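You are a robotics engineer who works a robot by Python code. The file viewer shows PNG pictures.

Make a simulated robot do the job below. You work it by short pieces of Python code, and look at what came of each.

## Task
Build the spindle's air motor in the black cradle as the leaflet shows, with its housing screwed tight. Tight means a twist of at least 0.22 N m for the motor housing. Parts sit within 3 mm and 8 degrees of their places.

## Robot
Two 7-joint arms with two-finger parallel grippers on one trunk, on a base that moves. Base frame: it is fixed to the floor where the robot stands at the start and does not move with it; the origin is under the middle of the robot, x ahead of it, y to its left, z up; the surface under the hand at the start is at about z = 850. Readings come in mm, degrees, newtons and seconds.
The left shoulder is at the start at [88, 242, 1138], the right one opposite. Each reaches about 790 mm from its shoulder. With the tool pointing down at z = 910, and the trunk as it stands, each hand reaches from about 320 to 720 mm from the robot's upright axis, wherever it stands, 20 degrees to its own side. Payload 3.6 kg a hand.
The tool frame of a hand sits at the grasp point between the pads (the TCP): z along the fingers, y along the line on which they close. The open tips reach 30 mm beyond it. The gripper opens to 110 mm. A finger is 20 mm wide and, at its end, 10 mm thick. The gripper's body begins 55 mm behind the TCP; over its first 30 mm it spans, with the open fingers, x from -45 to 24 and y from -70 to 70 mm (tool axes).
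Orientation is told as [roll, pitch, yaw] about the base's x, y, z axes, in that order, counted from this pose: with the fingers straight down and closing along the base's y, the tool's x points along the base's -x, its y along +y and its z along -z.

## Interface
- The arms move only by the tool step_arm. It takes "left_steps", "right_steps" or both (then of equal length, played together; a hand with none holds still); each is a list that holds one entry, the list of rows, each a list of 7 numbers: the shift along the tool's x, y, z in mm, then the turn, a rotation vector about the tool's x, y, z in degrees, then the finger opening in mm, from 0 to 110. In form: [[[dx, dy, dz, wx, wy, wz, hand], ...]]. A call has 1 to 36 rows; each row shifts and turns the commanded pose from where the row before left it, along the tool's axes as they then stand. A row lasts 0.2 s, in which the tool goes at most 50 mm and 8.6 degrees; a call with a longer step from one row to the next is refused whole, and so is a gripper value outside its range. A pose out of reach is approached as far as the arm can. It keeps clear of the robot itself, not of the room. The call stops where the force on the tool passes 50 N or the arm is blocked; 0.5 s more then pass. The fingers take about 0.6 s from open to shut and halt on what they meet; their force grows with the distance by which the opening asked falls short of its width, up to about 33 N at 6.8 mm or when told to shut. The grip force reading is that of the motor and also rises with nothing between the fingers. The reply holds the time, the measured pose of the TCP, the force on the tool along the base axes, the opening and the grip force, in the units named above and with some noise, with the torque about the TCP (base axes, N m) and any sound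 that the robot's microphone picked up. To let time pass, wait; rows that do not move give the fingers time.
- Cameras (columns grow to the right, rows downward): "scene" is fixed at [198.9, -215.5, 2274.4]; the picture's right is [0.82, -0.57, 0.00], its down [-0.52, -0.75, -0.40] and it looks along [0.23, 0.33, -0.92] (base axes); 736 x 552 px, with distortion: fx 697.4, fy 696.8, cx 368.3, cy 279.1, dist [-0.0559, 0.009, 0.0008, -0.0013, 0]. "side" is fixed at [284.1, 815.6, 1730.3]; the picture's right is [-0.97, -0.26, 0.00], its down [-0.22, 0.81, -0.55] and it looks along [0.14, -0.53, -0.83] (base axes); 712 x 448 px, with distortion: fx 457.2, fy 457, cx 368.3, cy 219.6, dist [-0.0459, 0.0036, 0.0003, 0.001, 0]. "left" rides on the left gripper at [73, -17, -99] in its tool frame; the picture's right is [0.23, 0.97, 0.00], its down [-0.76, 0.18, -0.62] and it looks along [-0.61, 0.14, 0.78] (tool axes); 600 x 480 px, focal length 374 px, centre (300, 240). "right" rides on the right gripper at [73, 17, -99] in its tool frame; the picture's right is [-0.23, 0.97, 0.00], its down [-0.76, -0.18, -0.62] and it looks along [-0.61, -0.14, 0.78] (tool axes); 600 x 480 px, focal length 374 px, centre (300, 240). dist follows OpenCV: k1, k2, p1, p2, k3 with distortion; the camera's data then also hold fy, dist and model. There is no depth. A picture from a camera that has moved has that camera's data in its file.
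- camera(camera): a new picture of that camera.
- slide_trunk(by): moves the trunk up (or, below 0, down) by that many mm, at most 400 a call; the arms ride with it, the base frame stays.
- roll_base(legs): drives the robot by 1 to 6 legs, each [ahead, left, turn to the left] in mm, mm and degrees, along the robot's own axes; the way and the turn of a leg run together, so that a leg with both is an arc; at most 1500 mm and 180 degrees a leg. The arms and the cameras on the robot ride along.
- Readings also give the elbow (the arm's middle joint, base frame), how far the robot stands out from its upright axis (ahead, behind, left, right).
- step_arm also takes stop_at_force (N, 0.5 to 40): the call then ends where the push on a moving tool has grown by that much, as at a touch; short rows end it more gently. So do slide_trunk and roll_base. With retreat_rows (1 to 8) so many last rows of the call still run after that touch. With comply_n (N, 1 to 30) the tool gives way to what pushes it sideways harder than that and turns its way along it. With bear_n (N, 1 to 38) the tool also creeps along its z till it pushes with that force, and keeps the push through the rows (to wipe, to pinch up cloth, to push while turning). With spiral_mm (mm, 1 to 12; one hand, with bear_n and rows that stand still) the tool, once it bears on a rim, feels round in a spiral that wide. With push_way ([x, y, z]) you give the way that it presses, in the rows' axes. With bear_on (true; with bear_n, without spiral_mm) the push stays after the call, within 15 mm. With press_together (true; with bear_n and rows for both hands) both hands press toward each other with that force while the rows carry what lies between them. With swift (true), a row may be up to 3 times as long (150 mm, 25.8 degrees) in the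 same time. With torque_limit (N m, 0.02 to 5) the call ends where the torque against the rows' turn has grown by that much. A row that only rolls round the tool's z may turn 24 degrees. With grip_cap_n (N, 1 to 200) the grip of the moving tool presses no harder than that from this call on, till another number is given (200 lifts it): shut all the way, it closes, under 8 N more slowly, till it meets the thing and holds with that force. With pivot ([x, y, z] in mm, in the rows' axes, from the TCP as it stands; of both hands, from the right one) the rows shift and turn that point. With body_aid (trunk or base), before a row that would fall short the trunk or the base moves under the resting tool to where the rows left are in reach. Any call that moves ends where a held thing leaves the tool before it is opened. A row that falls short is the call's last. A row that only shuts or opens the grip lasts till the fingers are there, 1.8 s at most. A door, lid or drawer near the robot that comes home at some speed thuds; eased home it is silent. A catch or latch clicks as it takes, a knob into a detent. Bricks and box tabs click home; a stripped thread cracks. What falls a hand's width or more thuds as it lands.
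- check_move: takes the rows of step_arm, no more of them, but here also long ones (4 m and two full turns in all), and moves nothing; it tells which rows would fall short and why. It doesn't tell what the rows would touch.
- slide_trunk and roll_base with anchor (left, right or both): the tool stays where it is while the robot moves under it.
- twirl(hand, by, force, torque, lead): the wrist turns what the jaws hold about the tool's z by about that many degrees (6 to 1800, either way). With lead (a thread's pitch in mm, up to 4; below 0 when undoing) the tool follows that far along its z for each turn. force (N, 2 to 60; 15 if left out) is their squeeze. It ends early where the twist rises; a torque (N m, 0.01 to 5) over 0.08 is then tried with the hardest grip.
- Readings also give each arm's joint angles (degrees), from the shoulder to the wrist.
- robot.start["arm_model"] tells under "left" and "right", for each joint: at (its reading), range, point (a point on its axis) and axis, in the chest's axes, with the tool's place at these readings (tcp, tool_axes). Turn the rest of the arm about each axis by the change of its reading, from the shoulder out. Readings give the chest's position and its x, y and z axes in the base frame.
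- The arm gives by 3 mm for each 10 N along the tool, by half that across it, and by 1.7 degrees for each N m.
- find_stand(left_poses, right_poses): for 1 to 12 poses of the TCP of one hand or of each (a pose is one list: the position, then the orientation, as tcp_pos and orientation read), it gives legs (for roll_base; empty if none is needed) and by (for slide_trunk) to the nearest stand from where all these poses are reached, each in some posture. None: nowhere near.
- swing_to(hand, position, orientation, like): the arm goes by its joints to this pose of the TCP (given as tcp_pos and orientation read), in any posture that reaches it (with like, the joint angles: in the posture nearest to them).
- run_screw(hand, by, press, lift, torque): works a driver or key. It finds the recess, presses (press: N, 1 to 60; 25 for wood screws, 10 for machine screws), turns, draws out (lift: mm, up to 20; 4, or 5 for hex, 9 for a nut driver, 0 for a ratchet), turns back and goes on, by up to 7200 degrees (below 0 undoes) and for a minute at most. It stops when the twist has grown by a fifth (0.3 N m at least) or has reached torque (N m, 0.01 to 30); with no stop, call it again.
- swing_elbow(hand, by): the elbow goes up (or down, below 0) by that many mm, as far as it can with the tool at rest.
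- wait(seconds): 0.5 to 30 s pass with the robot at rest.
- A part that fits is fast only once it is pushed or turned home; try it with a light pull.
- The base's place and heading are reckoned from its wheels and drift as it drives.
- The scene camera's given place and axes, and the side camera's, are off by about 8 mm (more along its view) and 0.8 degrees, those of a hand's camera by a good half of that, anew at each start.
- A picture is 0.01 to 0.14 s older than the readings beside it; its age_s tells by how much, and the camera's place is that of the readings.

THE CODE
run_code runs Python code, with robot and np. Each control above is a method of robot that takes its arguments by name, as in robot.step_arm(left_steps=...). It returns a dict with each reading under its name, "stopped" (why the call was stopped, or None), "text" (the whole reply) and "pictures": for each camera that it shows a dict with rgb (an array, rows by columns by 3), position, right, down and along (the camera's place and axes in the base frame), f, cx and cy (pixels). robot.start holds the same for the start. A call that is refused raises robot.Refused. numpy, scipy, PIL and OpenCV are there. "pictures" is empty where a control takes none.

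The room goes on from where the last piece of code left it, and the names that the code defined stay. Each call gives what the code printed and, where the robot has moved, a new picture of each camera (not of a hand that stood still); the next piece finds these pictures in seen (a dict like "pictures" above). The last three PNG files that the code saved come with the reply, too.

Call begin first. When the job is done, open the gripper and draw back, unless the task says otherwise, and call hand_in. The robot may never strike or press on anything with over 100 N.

Request:
begin()

```text
The code runs in /workdir/runs/start0.
time_s: 0.0
left_tcp_pos: [338.0, 459.4, 1124.4]
left_orientation: [0.0, 0.0, 0.0]
left_wrist_force: [0.8, 0.5, -0.5]
left_moment: [0.0, -0.02, -0.02]
left_gripper_width: 110.0
left_grip_force: 0.1
left_joint angles: [29.4, 132.8, -15.8, 114.5, 159.3, -96.6, 37.2]
left_elbow: [49.5, 477.2, 1342.6]
right_tcp_pos: [345.9, 38.3, 1168.2]
right_orientation: [0.1, -0.2, 0.1]
right_wrist_force: [0.0, 0.0, 0.3]
right_moment: [-0.03, 0.0, 0.02]
right_gripper_width: 110.0
right_grip_force: 0.0
right_joint angles: [132.7, 6.1, -80.5, 97.5, 163.9, -119.9, 137.0]
right_elbow: [351.8, -247.0, 1307.6]
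trunk travel left (down, up): [-255.0, 508.0]
robot x, y, heading: [-0.0, 0.1, -0.3]
stands out: [426.0, 270.0, 546.0, 308.0]
chest position: [69.2, -0.1, 1141.0]
chest axes: [[0.9815, 0.0, -0.1913], [0.0, 1.0, -0.0002], [0.1913, 0.0002, 0.9815]]
at 0 s; pictures: scene, right, left, side
```

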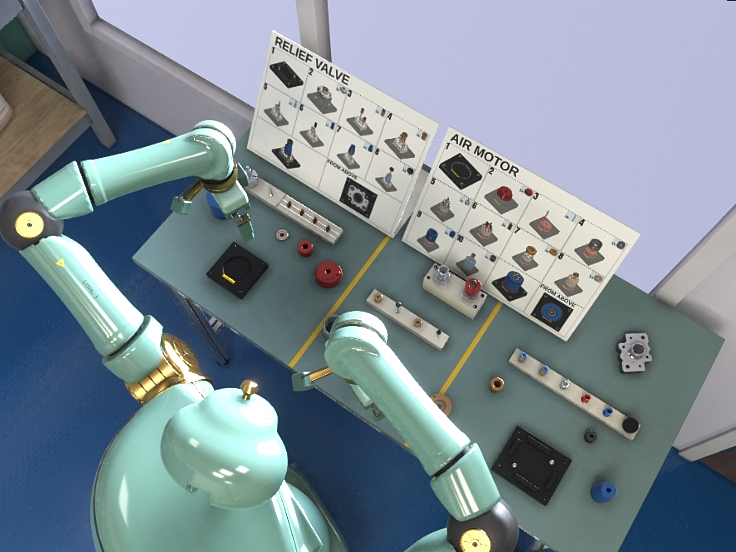

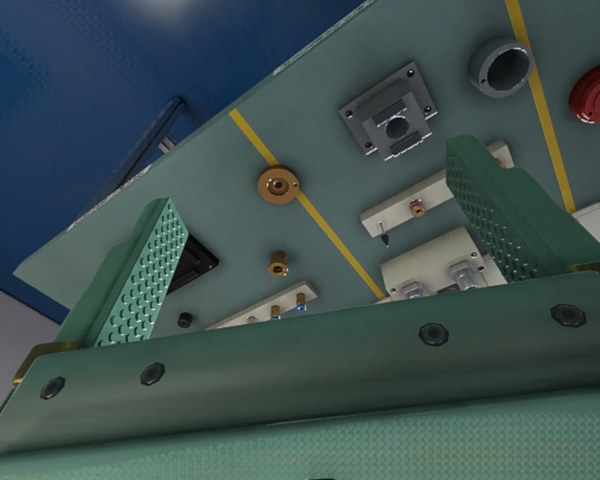

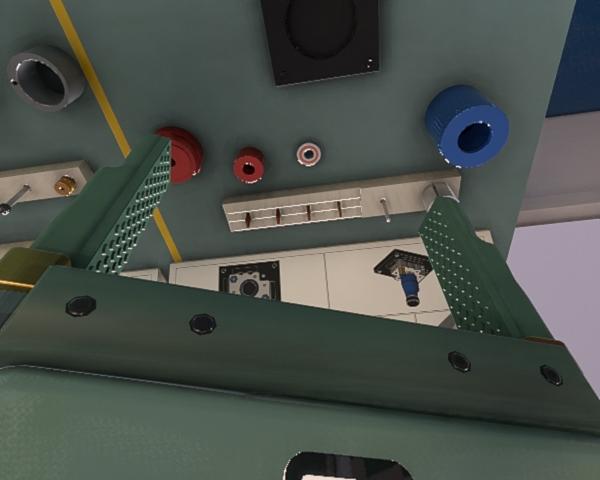

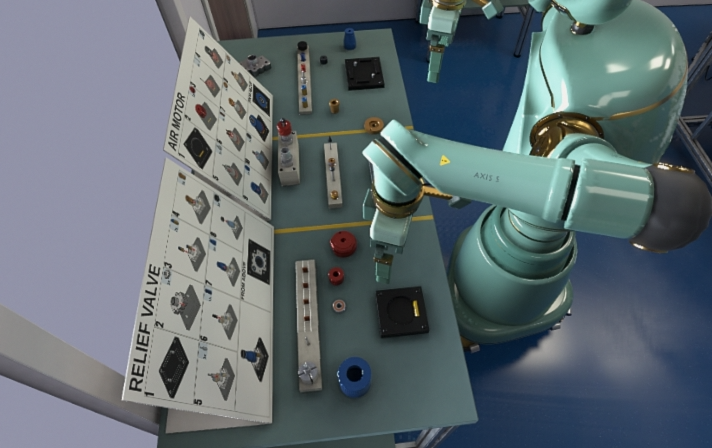

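```python
from PIL import Image
import cv2, os
print(os.getcwd())
S=robot.start
print(S.keys())
for k,v in S['pictures'].items():
    print(k,{a:(b if a!='rgb' else b.shape) for a,b in v.items()})
print(S['arm_model'])
def crop(p,box,scale,name):
    im=Image.fromarray(p['rgb'] if isinstance(p,dict) else p).crop(box)
    im=im.resize((int(im.width*scale),int(im.height*scale)),Image.LANCZOS)
    im.save(name)
crop(S['pictures']['scene'],(390,110,650,350),5,'a.png')
crop(S['pictures']['scene'],(180,130,470,380),4,'b.png')
crop(S['pictures']['scene'],(400,280,700,540),4,'c.png')
```

```text
/workdir/runs/start0
dict_keys(['stopped', 'text', 'time_s', 'left_tcp_pos', 'left_orientation', 'left_wrist_force', 'left_moment', 'left_gripper_width', 'left_grip_force', 'left_joint angles', 'left_elbow', 'right_tcp_pos', 'right_orientation', 'right_wrist_force', 'right_moment', 'right_gripper_width', 'right_grip_force', 'right_joint angles', 'right_elbow', 'trunk travel left (down, up)', 'robot x, y, heading', 'stands out', 'chest position', 'chest axes', 'pictures', 'arm_model'])
scene {'position': array([ 198.9, -215.5, 2274.4]), 'right': array([ 0.8204, -0.5718,  0.    ]), 'down': array([-0.5235, -0.751 , -0.4025]), 'along': array([ 0.2302,  0.3302, -0.9154]), 'f': 697.4, 'cx': 368.3, 'cy': 279.1, 'fy': 696.8, 'dist': array([-0.0559,  0.009 ,  0.0008, -0.0013,  0.    ]), 'model': 'radial', 'age_s': 0.044, 'rgb': (552, 736, 3)}
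right {'position': array([ 271.3,   56.9, 1266.8]), 'right': array([0.2285, 0.9736, 0.0027]), 'down': array([ 0.7585, -0.1798,  0.6264]), 'along': array([ 0.6104, -0.1411, -0.7794]), 'f': 373.8, 'cx': 300.0, 'cy': 240.0, 'age_s': 0.047, 'rgb': (480, 600, 3)}
left {'position': array([ 263.9,  441.1, 1224.4]), 'right': array([-0.2262,  0.9741,  0.    ]), 'down': array([0.7626, 0.1771, 0.6222]), 'along': array([ 0.6061,  0.1408, -0.7828]), 'f': 373.8, 'cx': 300.0, 'cy': 240.0, 'age_s': 0.037, 'rgb': (480, 600, 3)}
side {'position': array([ 284.1,  815.6, 1730.3]), 'right': array([-0.966 , -0.2584,  0.    ]), 'down': array([-0.2157,  0.8065, -0.5504]), 'along': array([ 0.1422, -0.5317, -0.8349]), 'f': 457.2, 'cx': 368.3, 'cy': 219.6, 'fy': 457.0, 'dist': array([-0.0459,  0.0036,  0.0003,  0.001 ,  0.    ]), 'model': 'radial', 'age_s': 0.02, 'rgb': (448, 712, 3)}
{'left': {'at': [29.39, 132.83, -15.84, 114.47, 159.29, -96.58, 37.2], 'range': [[-66.0, 170.0], [-23.0, 147.0], [-147.0, 147.0], [2.0, 144.0], [-164.0, 164.0], [-164.0, 164.0], [-172.0, 172.0]], 'point': [[19.4, 173.4, 0.2], [19.4, 241.5, 0.2], [-11.8, 310.1, 55.7], [-57.4, 475.7, 193.7], [36.3, 484.9, 215.5], [230.3, 458.5, 220.6], [240.8, 458.5, 166.6]], 'axis': [[0.0, -1.0, -0.0002], [0.8711, -0.0001, 0.4911], [0.3339, -0.7333, -0.5923], [0.1088, 0.6541, -0.7485], [-0.9905, 0.1349, -0.0261], [-0.6092, -0.6902, 0.3904], [-0.1916, -0.0004, 0.9815]], 'slides': [False, False, False, False, False, False, False], 'tcp': [266.7, 458.6, 34.1], 'tool_axes': [[-0.9815, -0.0005, -0.1916], [-0.0006, 1.0, 0.0003], [0.1916, 0.0004, -0.9815]]}, 'right': {'at': [132.74, 6.11, -80.49, 97.5, 163.86, -119.86, 137.04], 'range': [[-66.0, 170.0], [-23.0, 147.0], [-147.0, 147.0], [2.0, 144.0], [-164.0, 164.0], [-164.0, 164.0], [-172.0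, 172.0]], 'point': [[19.4, -173.9, 0.2], [19.4, -241.9, 0.1], [87.8, -251.9, 63.3], [246.2, -246.6, 216.4], [255.2, -155.1, 246.1], [229.7, 38.0, 266.3], [240.4, 38.2, 212.4]], 'axis': [[0.0, -1.0, -0.0002], [0.679, 0.0002, -0.7341], [0.73, -0.1066, 0.6751], [-0.6826, -0.1644, 0.7121], [-0.1301, 0.9861, 0.103], [0.6758, 0.6354, -0.3737], [0.1948, 0.0032, -0.9808]], 'slides': [False, False, False, False, False, False, False], 'tcp': [266.7, 38.7, 79.9], 'tool_axes': [[-0.9808, -0.0001, -0.1948], [-0.0007, 1.0, 0.0031], [0.1948, 0.0032, -0.9808]]}}
at 0 s; pictures: a.png, b.png, c.png
```

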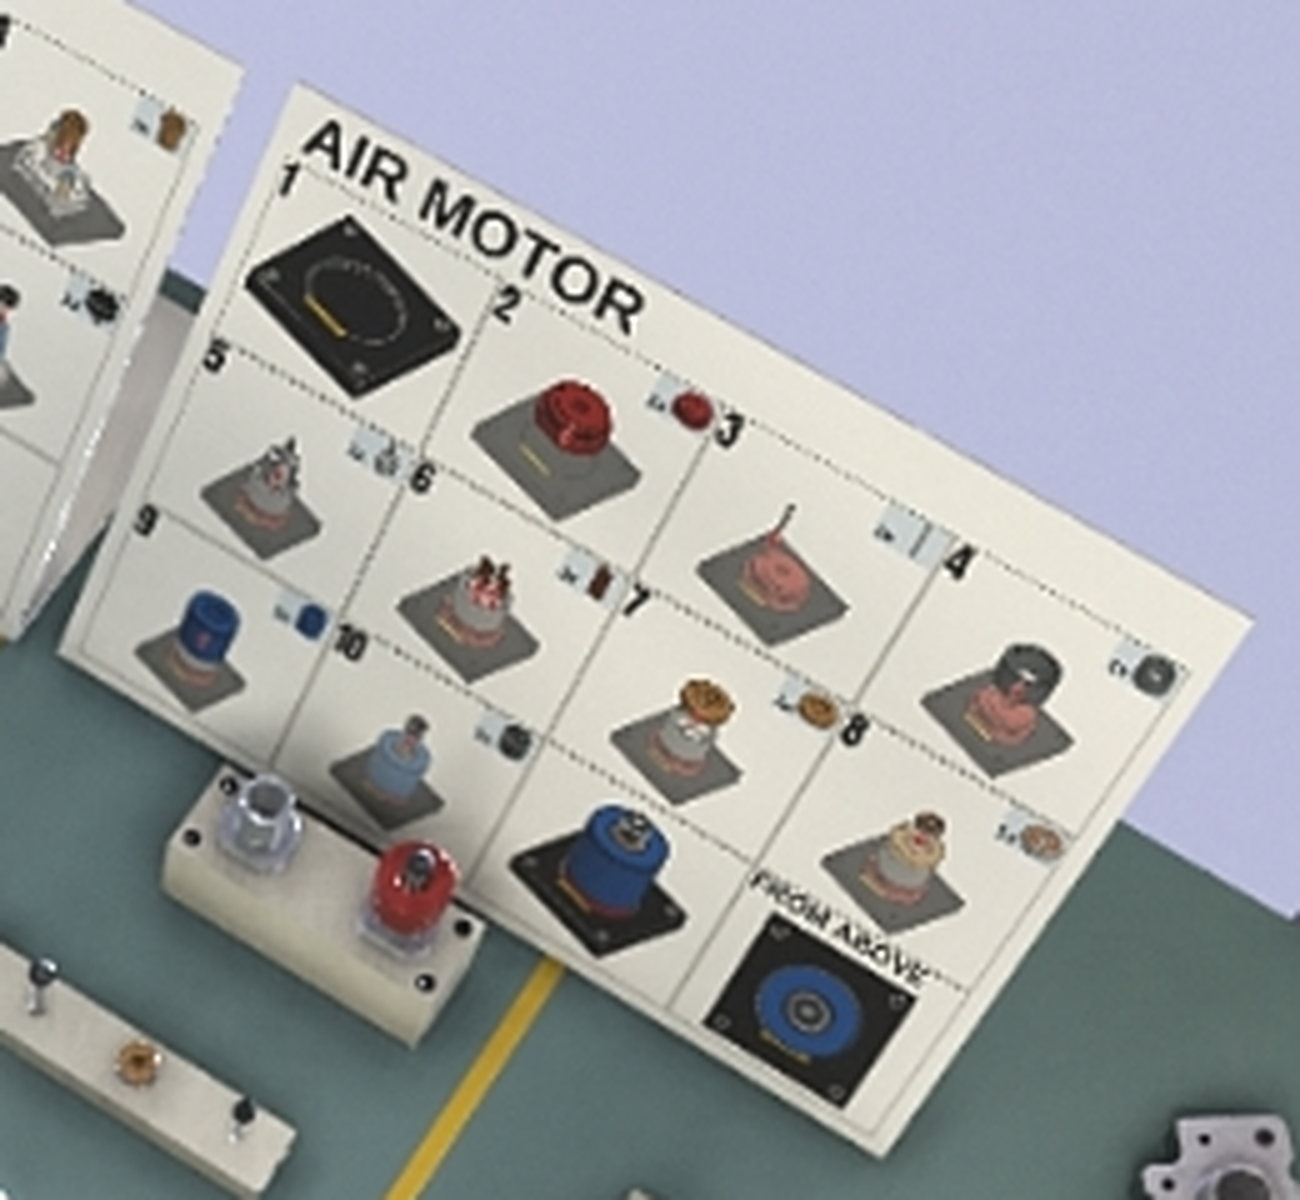

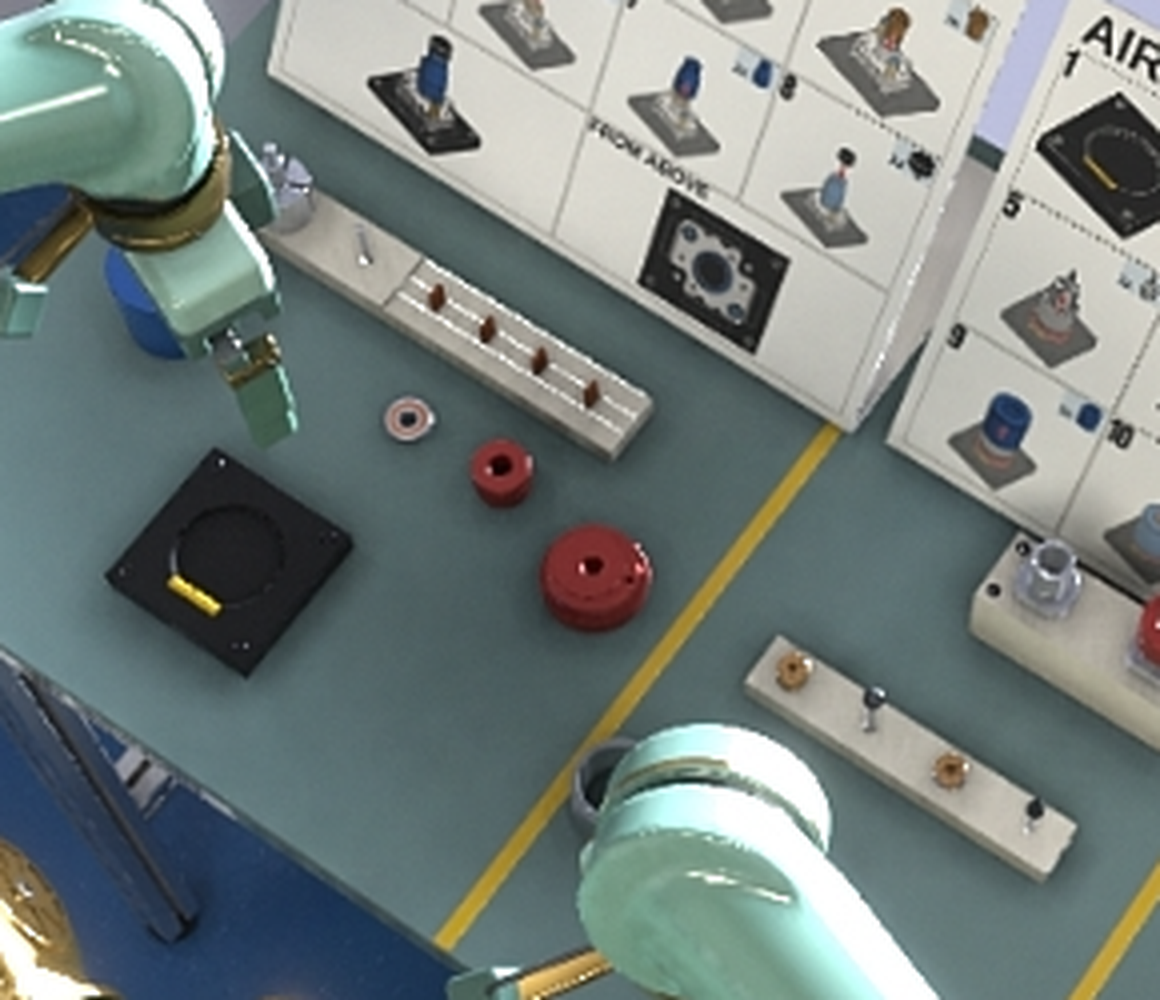

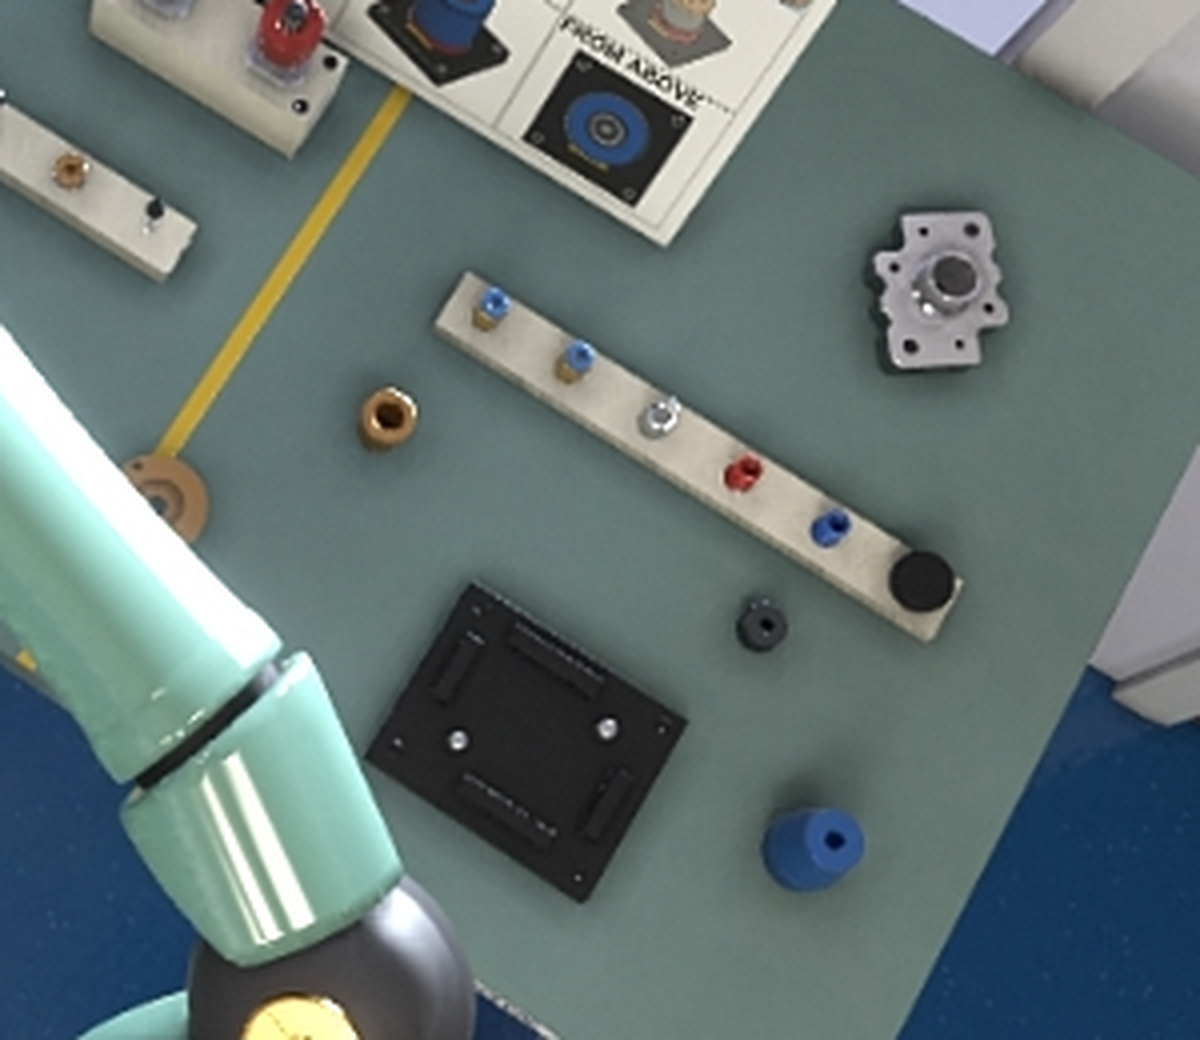

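```python
from scipy.spatial.transform import Rotation as Rot
import time
R0=np.diag([-1.,1,-1])
def o2R(o): return Rot.from_euler('xyz',o,degrees=True).as_matrix()@R0
def R2o(R): return Rot.from_matrix(R@R0.T).as_euler('xyz',degrees=True)
def ray(p,u,v):
    if 'dist' in p:
        K=np.array([[p['f'],0,p['cx']],[0,p.get('fy',p['f']),p['cy']],[0,0,1]])
        x,y=cv2.undistortPoints(np.array([[[u,v]]],float),K,np.array(p['dist']))[0,0]
    else:
        x,y=(u-p['cx'])/p['f'],(v-p['cy'])/p['f']
    d=np.array(p['along'])+x*np.array(p['right'])+y*np.array(p['down'])
    return np.array(p['position'],float),d/np.linalg.norm(d)
def onz(p,u,v,z):
    o,d=ray(p,u,v); return o+d*(z-o[2])/d[2]
def proj(p,X):
    X=np.atleast_2d(np.array(X,float))-p['position']
    c=np.stack([X@p['right'],X@p['down'],X@p['along']],1)
    x,y=c[:,0]/c[:,2],c[:,1]/c[:,2]
    if 'dist' in p:
        k1,k2,p1,p2,k3=p['dist']; r2=x*x+y*y; g=1+k1*r2+k2*r2*r2+k3*r2**3
        x,y=x*g+2*p1*x*y+p2*(r2+2*x*x), y*g+p1*(r2+2*y*y)+2*p2*x*y
    return np.stack([p['f']*x+p['cx'],p.get('fy',p['f'])*y+p['cy']],1)
def tri(obs):
    A=np.zeros((3,3));b=np.zeros(3)
    rs=[ray(*o) for o in obs]
    for o,d in rs:
        M=np.eye(3)-np.outer(d,d);A+=M;b+=M@o
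    X=np.linalg.solve(A,b)
    return X,[round(float(np.linalg.norm(np.cross(X-o,d))),2) for o,d in rs]
np.set_printoptions(precision=2,suppress=True,linewidth=150)
P=S['pictures']; sc=P['scene']
for n,(u,v,z) in dict(leafL=(402,240,850),leafR=(567,341,850),cradle=(237,270,860),red=(329,274,870),spacer=(305,247,870),bearing=(282,235,855),vane1=(327,228,870),vane4=(289,204,870),pin=(271,193,870),rotor=(250,178,880),frontplate=(441,404,860),black=(590,436,860),tblL=(133,258,850),tblR=(724,339,850)).items():
    print(n,onz(sc,u,v,z))
sd=P['side']
print(tri([(sc,447,126),(sd,166,155)]),tri([(sc,640,234),(sd,191,18)]),tri([(sc,567,341),(sd,272,112)]))
print(onz(P['right'],500,68,880),onz(P['right'],279,185,860),onz(P['right'],396,128,880),onz(P['left'],470,135,900))
```

```text
leafL [676.35 334.47 850.  ]
leafR [825.69 -66.86 850.  ]
cradle [326.97 480.47 860.  ]
red [487.96 350.78 870.  ]
spacer [480.53 437.07 870.  ]
bearing [456.94 500.   855.  ]
vane1 [547.7  449.04 870.  ]
vane4 [510.28 551.7  870.  ]
pin [491.59 600.75 870.  ]
rotor [470.52 657.89 880.  ]
frontplate [516.71 -21.45 860.  ]
black [ 725.21 -249.    860.  ]
tblL [148.39 647.31 850.  ]
tblR [1113.23 -263.19  850.  ]
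(array([ 795.78,  381.08, 1116.32]), [16.06, 16.06]) (array([ 949.6 ,  -18.29, 1116.22]), [12.44, 12.44]) (array([825.74, -64.96, 806.49]), [17.58, 17.58])
[410.48 224.71 880.  ] [498.08 -22.13 860.  ] [448.14 122.07 880.  ] [361.81 622.03 900.  ]
at 0 s; pictures: none, as the robot has not moved
```

```python
last=S
def upd(r):
    global last
    last=r
    return r
def pose(h,r=None):
    r=r or last
    return np.array(r[h+'_tcp_pos'],float),o2R(r[h+'_orientation'])
GR={'left':110.,'right':110.}
def mkrows(p0,Ra,p1,Rb,g,step=40,astep=7.5,nmin=1):
    rv=Rot.from_matrix(Ra.T@Rb).as_rotvec()
    n=int(max(nmin,np.ceil(np.linalg.norm(p1-p0)/step),np.ceil(np.degrees(np.linalg.norm(rv))/astep)))
    rows=[];R=Ra.copy()
    for i in range(n):
        d=R.T@((p1-p0)/n)
        rows.append([*map(float,d),*map(float,np.degrees(rv/n)),float(g)])
        R=R@Rot.from_rotvec(rv/n).as_matrix()
    return rows
def show(r,h):
    print(h,'t=%.1f'%r['time_s'],'pos',np.array(r[h+'_tcp_pos']),'ori',np.array(r[h+'_orientation']),'F',np.array(r[h+'_wrist_force']),'M',np.array(r[h+'_moment']),'w',r[h+'_gripper_width'],'gf',r[h+'_grip_force'],'stop:',r['stopped'])
def extra(r):
    out=[l for l in r['text'].split('\n') if not any(l.startswith(k) for k in ['time_s','left_','right_','trunk travel','robot x','stands out','chest '])]
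    if out: print('   >>',' | '.join(out))
def steps(h,rows,quiet=False,**kw):
    r=upd(robot.step_arm(**{h+'_steps':[rows]},**kw))
    GR[h]=rows[-1][6]
    if not quiet: show(r,h); extra(r)
    return r
def toR(o):
    o=np.array(o,float)
    return o if o.shape==(3,3) else o2R(o)
def move(h,p=None,o=None,g=None,step=40,astep=7.5,quiet=False,nmin=1,**kw):
    p0,Ra=pose(h)
    p=p0 if p is None else np.array(p,float)
    Rb=Ra if o is None else toR(o)
    rows=mkrows(p0,Ra,p,Rb,GR[h] if g is None else g,step,astep,nmin)
    for i in range(0,len(rows),36):
        r=steps(h,rows[i:i+36],quiet=quiet,**kw)
        if r['stopped']: break
    return r
def chk(h,wps):
    p0,Ra=pose(h);rows=[]
    for p,o in wps:
        p=np.array(p,float);Rb=toR(o)
        rows+=mkrows(p0,Ra,p,Rb,GR[h],step=100,astep=20)
        p0,Ra=p,Rb
    r=robot.check_move(**{h+'_steps':[rows]})
    print(r['text'])
    return r
CAMP={'left':np.array([73,-17,-99.]),'right':np.array([73,17,-99.])}
def cam(c):
    r=robot.camera(camera=c)
    return r['pictures'][c]
Rl=o2R([0,-33,28])
leafC=np.array([812,157,983.]); nrm=np.array([-0.84,-0.315,0.44])
cp=leafC+nrm*330
tp=cp-Rl@CAMP['right']
print(tp, Rl[:,2], Rl@np.array([-0.61,-0.14,0.78]))
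chk('right',[(tp,Rl)]);
```

```text
[ 644.45   92.1  1084.93] [ 0.48  0.26 -0.84] [ 0.89  0.32 -0.32]
every row is in reach
at 0 s; pictures: scene, side
```

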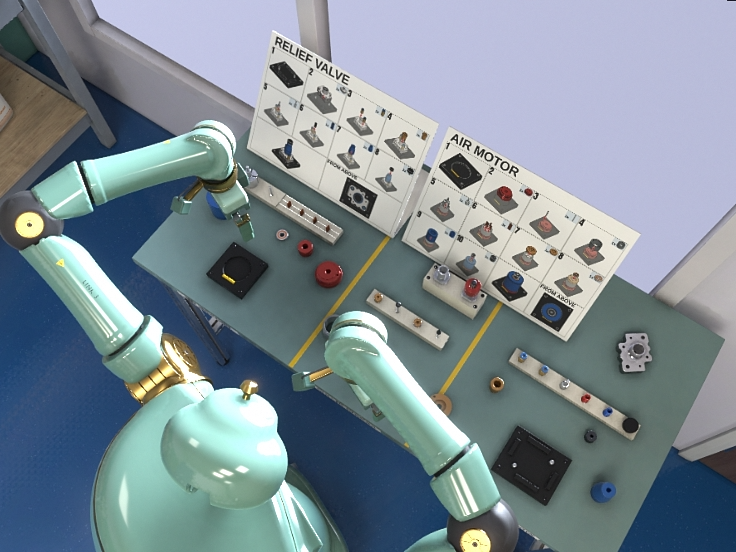

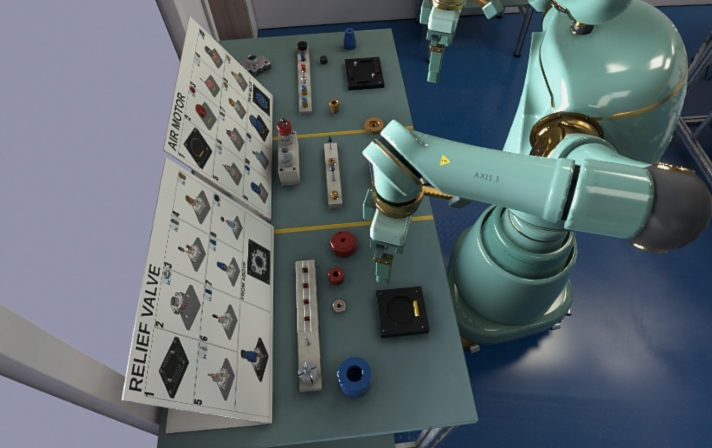

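```python
r=move('right',tp,Rl)
def sv(p,name,scale=2,box=None,flip=False):
    im=Image.fromarray(p['rgb'])
    if box: im=im.crop(box)
    im=im.resize((int(im.width*scale),int(im.height*scale)),Image.LANCZOS)
    if flip: im=im.rotate(180)
    im.save(name)
p=cam('right'); sv(p,'a.png',2.5,(0,0,600,340),True)
```

```text
right t=2.7 pos [ 646.2   92.1 1086.9] ori [  0.1 -32.8  27.6] F [ 0.2 -0.2  0.6] M [-0.01 -0.02 -0.02] w 110.0 gf 0.1 stop: None
   >> right joints allow a turn about the tool's z of: [110.0, -230.0]
at 3 s; pictures: scene, right, side, a.png
```

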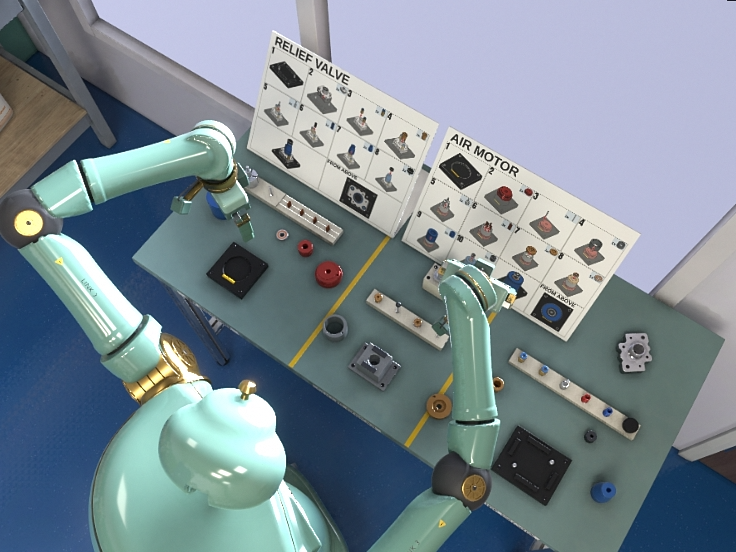

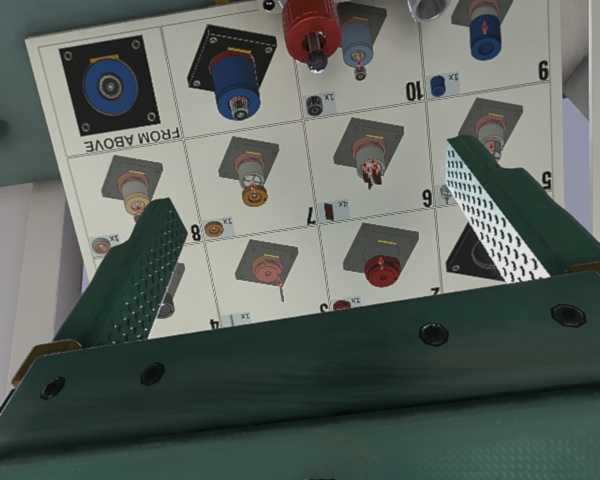

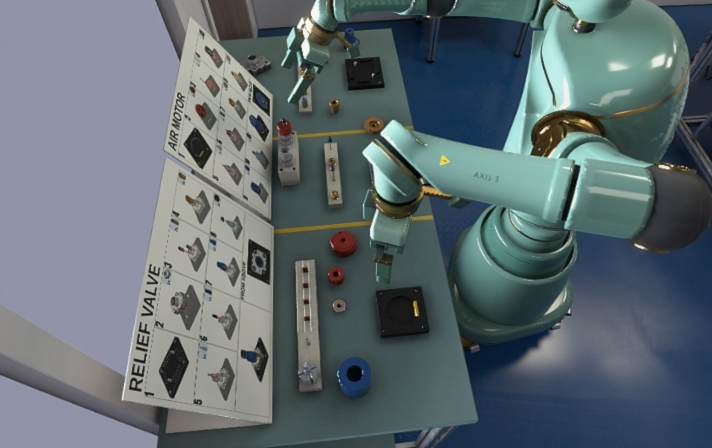

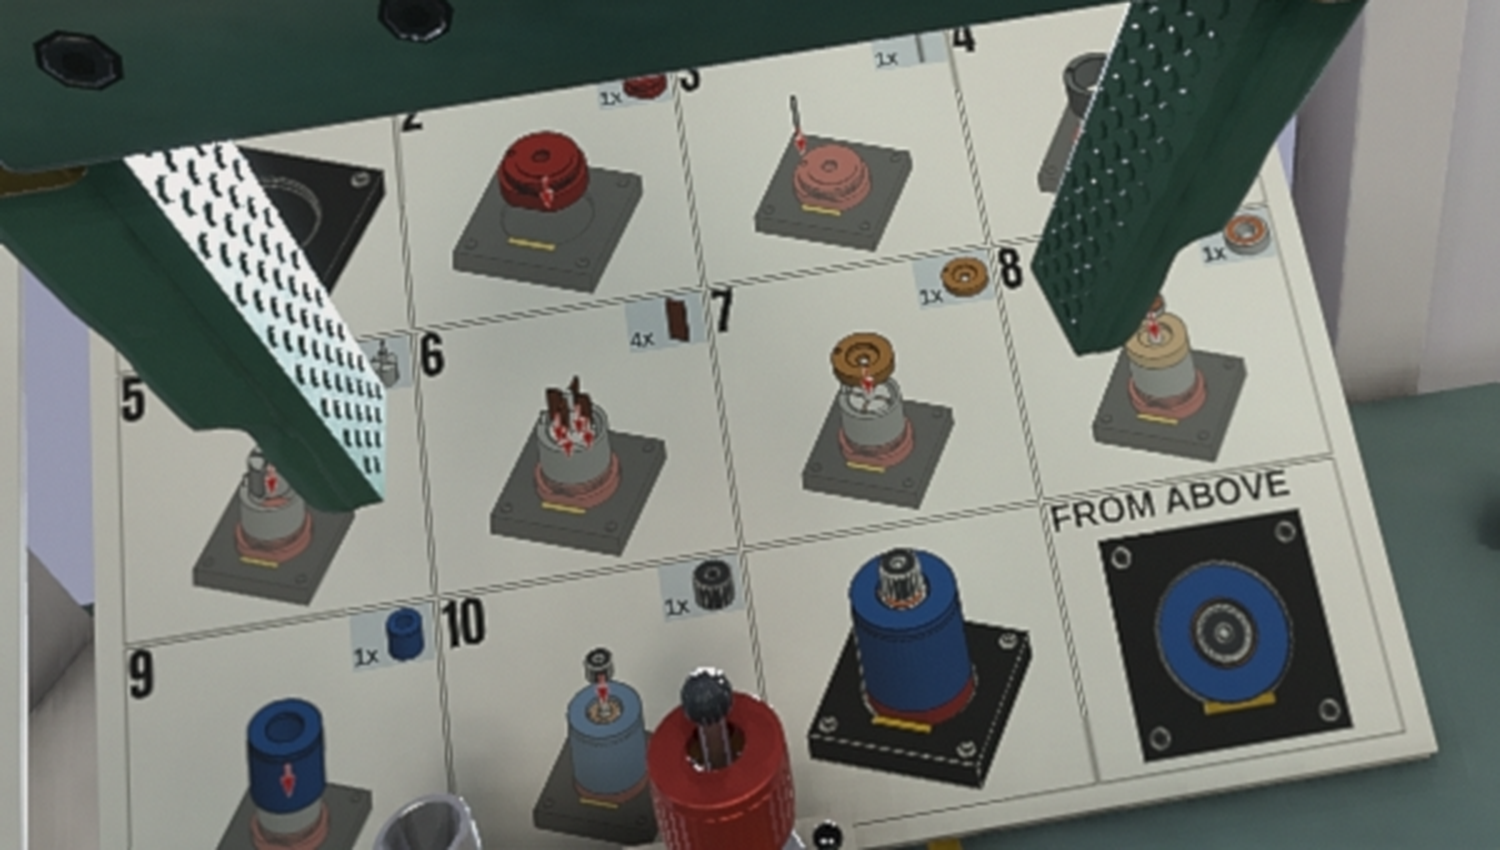

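```python
pA=p
ex=np.array([0.35,-0.937,0]); ey=np.cross(nrm,ex); ey/=np.linalg.norm(ey); print(ey)
def onplane(p,u,v,P0,n):
    o,d=ray(p,u,v); return o+d*((P0-o)@n)/(d@n)
cells={2:(382,262),3:(268,268),4:(165,285),5:(490,135),6:(370,160),7:(252,175),8:(135,190),9:(485,25),10:(360,45),11:(236,70),12:(110,85)}
CP={k:onplane(pA,*v,leafC,nrm) for k,v in cells.items()}
print(CP)
def lookat(h,X,R,d,uv=(305,170)):
    s=1 if h=='right' else -1
    rt=np.array([-0.23*s,0.97,0]);dn=np.array([-0.76,-0.18*s,-0.62]);al=np.array([-0.61,-0.14*s,0.78])
    v=al+rt*(uv[0]-300)/374+dn*(uv[1]-240)/374; v/=np.linalg.norm(v)
    return np.array(X)-R@v*d-R@CAMP[h]
t=lookat('right',CP[3],Rl,260); print(t)
r=move('right',t,Rl)
pB=cam('right'); sv(pB,'a.png',2.5,(0,0,600,340),True)
```

```text
[0.41 0.15 0.9 ]
{2: array([ 819.79,  225.83, 1047.14]), 3: array([ 851.78,  129.35, 1039.15]), 4: array([ 885.91,   41.32, 1041.28]), 5: array([743.51, 308.19, 960.48]), 6: array([782.58, 211.89, 966.13]), 7: array([817.95, 115.28, 964.48]), 8: array([853.53,  18.21, 962.93]), 9: array([705.81, 297.23, 880.66]), 10: array([742.6 , 200.02, 881.3 ]), 11: array([781.6 , 102.03, 885.6 ]), 12: array([817.98,   0.83, 882.61])}
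[ 750.83   83.46 1122.51]
right t=3.8 pos [ 699.    85.6 1104.6] ori [  0.1 -33.   28. ] F [-0.6 -0.6  0.2] M [ 0.01  0.   -0.01] w 110.0 gf 0.1 stop: None
   >> right hand out of reach, approached as far as the arm can: row 2 (row 2: joint 2 at its end (1 is at the shoulder); short by 18.0 mm and 0.0 degrees) | right joints allow a turn about the tool's z of: [140.0, -200.0]
at 4 s; pictures: scene, right, side, a.png
```

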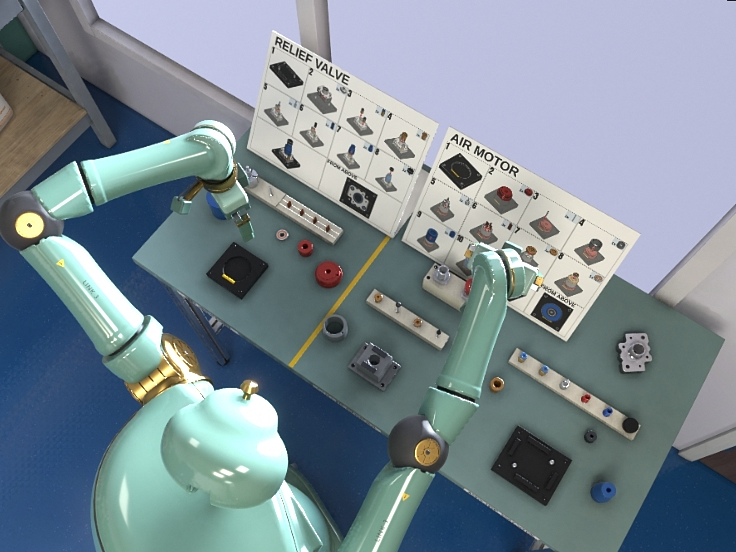

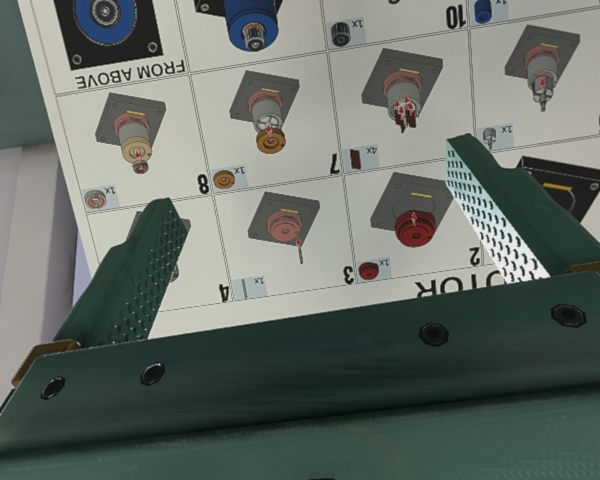

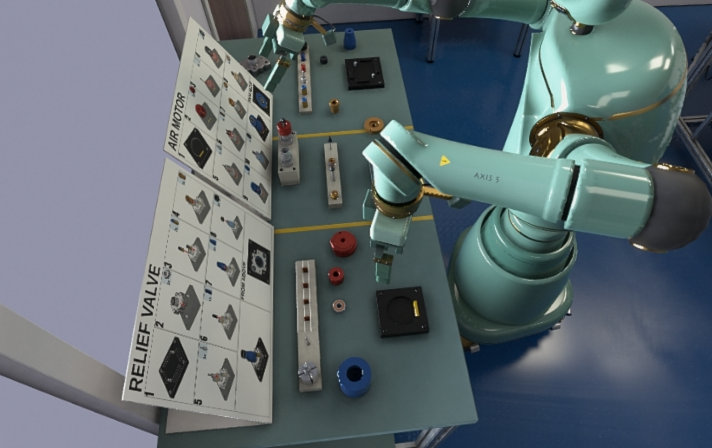

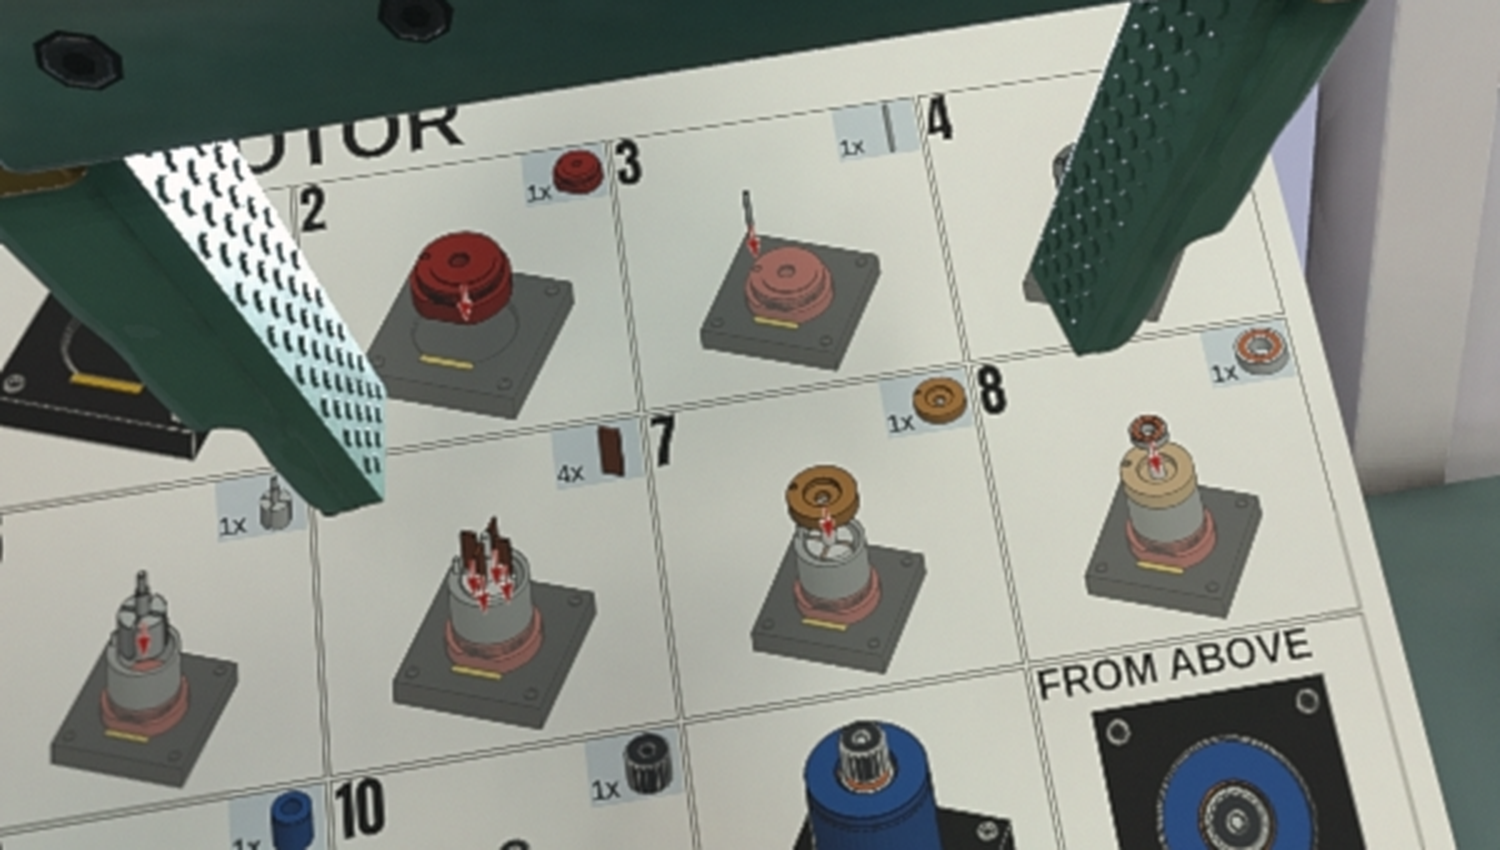

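```python
print(proj(pB,[CP[k] for k in (2,3,5,6,7,8,11,12)]))
print(tri([(pA,214,229),(pB,224,180)]),tri([(pA,315,104),(pB,341,34)]),tri([(pA,101,246),(pB,96,199)]))
for X in [tri([(pA,214,229),(pB,224,180)])[0],tri([(pA,315,104),(pB,341,34)])[0],tri([(pA,101,246),(pB,96,199)])[0]]: print((X-leafC)@nrm)
R4=o2R([0,-38,12])
t=lookat('right',CP[4],R4,225,(305,190)); print(t,(t-leafC)@nrm)
chk('right',[(t,R4)]);
```

```text
[[412.93 216.45]
 [283.51 223.31]
 [537.83  69.5 ]
 [400.77  98.31]
 [265.91 115.5 ]
 [131.9  132.74]
 [248.18  -7.67]
 [102.91   9.5 ]]
(array([856.46,  85.09, 999.38]), [0.82, 0.82]) (array([775.44, 166.81, 918.63]), [1.0, 1.0]) (array([893.91, -12.68, 999.72]), [0.98, 0.98])
-7.4876563393920135
-0.6991741731529534
-8.001807848317902
[ 796.64   28.45 1089.67] 100.33522540484412
right hand would fall short: row 1, 2 (row 1: joint 2 at its end (1 is at the shoulder); short by 55.0 mm and 8.0 degrees; no clear posture reaches the last pose from here; it does with the base 100.0 mm ahead and 0.0 to the left; with body_aid the robot looks for a place from which the rows are in reach)
at 4 s; pictures: scene, side
```

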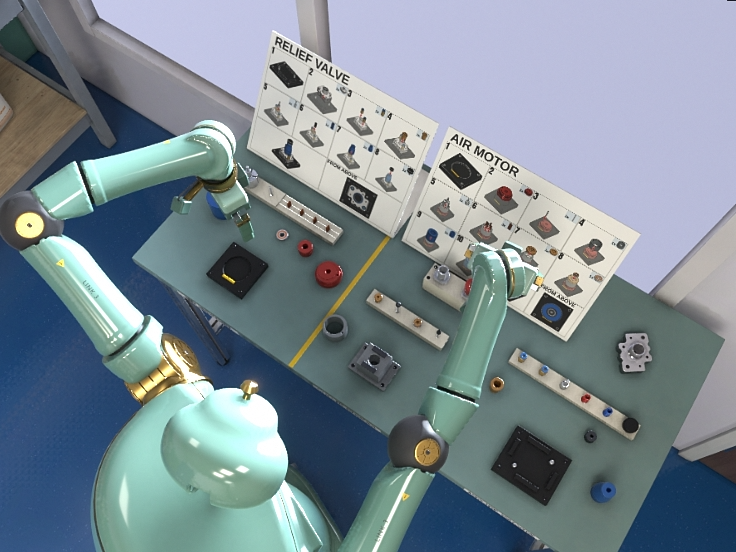

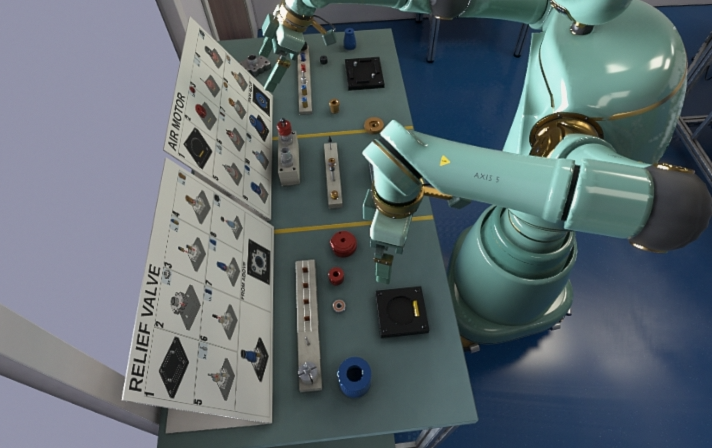

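```python
for pit,yaw,d in [(-55,15,230),(-55,25,240),(-45,25,260),(-38,25,280),(-65,25,230)]:
    R4=o2R([0,pit,yaw])
    t=lookat('right',CP[4],R4,d,(305,190)); print(pit,yaw,d,t,(t-leafC)@nrm)
    chk('right',[(t,R4)]);
print(onz(sc,88,110,850),onz(sc,88,110,700),onz(sc,112,146,0),onz(sc,225,360,0))
```

```text
-55 15 230 [ 782.64   20.36 1061.62] 102.29633645534514
every row is in reach
-55 25 240 [ 778.43   -0.52 1062.38] 112.74459853293851
every row is in reach
-45 25 260 [ 765.     -4.53 1086.97] 136.10810164329757
every row is in reach
-38 25 280 [ 753.26   -7.75 1109.59] 156.93601183439938
every row is in reach
-65 25 230 [ 786.1     1.93 1043.05] 97.02843937964273
every row is in reach
[ 243.37 1087.68  850.  ] [ 248.05 1224.91  700.  ] [ 272.64 1649.35    0.  ] [199.81 636.76   0.  ]
at 4 s; pictures: scene, side
```

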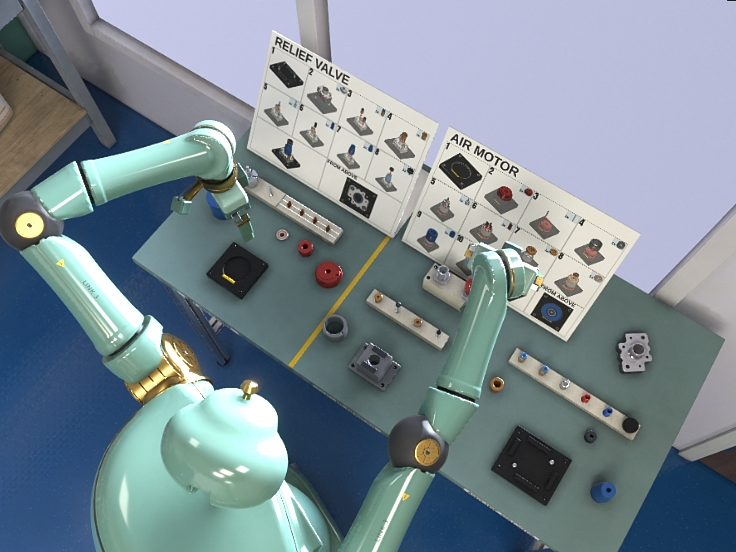

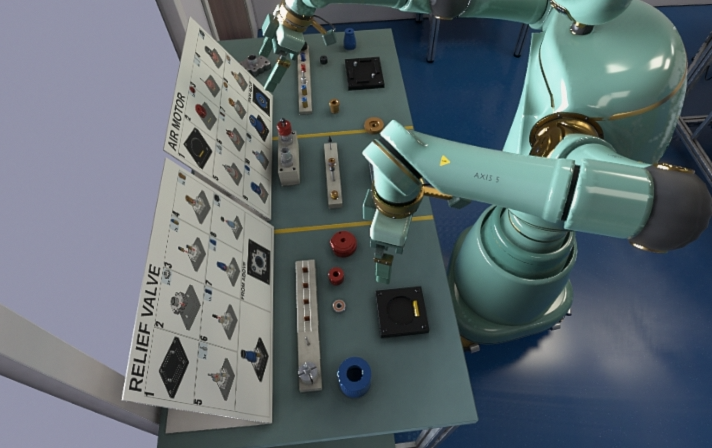

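```python
R4=o2R([0,-55,25])
t=lookat('right',CP[4],R4,215,(305,190)); print(t,(t-leafC)@nrm)
r=move('right',t,R4)
pC=cam('right'); sv(pC,'a.png',4,(150,0,480,320),True)
```

```text
[ 801.98    7.65 1060.49] 89.55868161294407
right t=5.2 pos [ 801.1    9.8 1059. ] ori [  0.2 -54.9  24.8] F [ 0.7  0.4 -0.9] M [-0.01  0.    0.  ] w 110.0 gf 0.1 stop: None
   >> right joints allow a turn about the tool's z of: [170.0, -190.0]
at 5 s; pictures: scene, right, side, a.png
```

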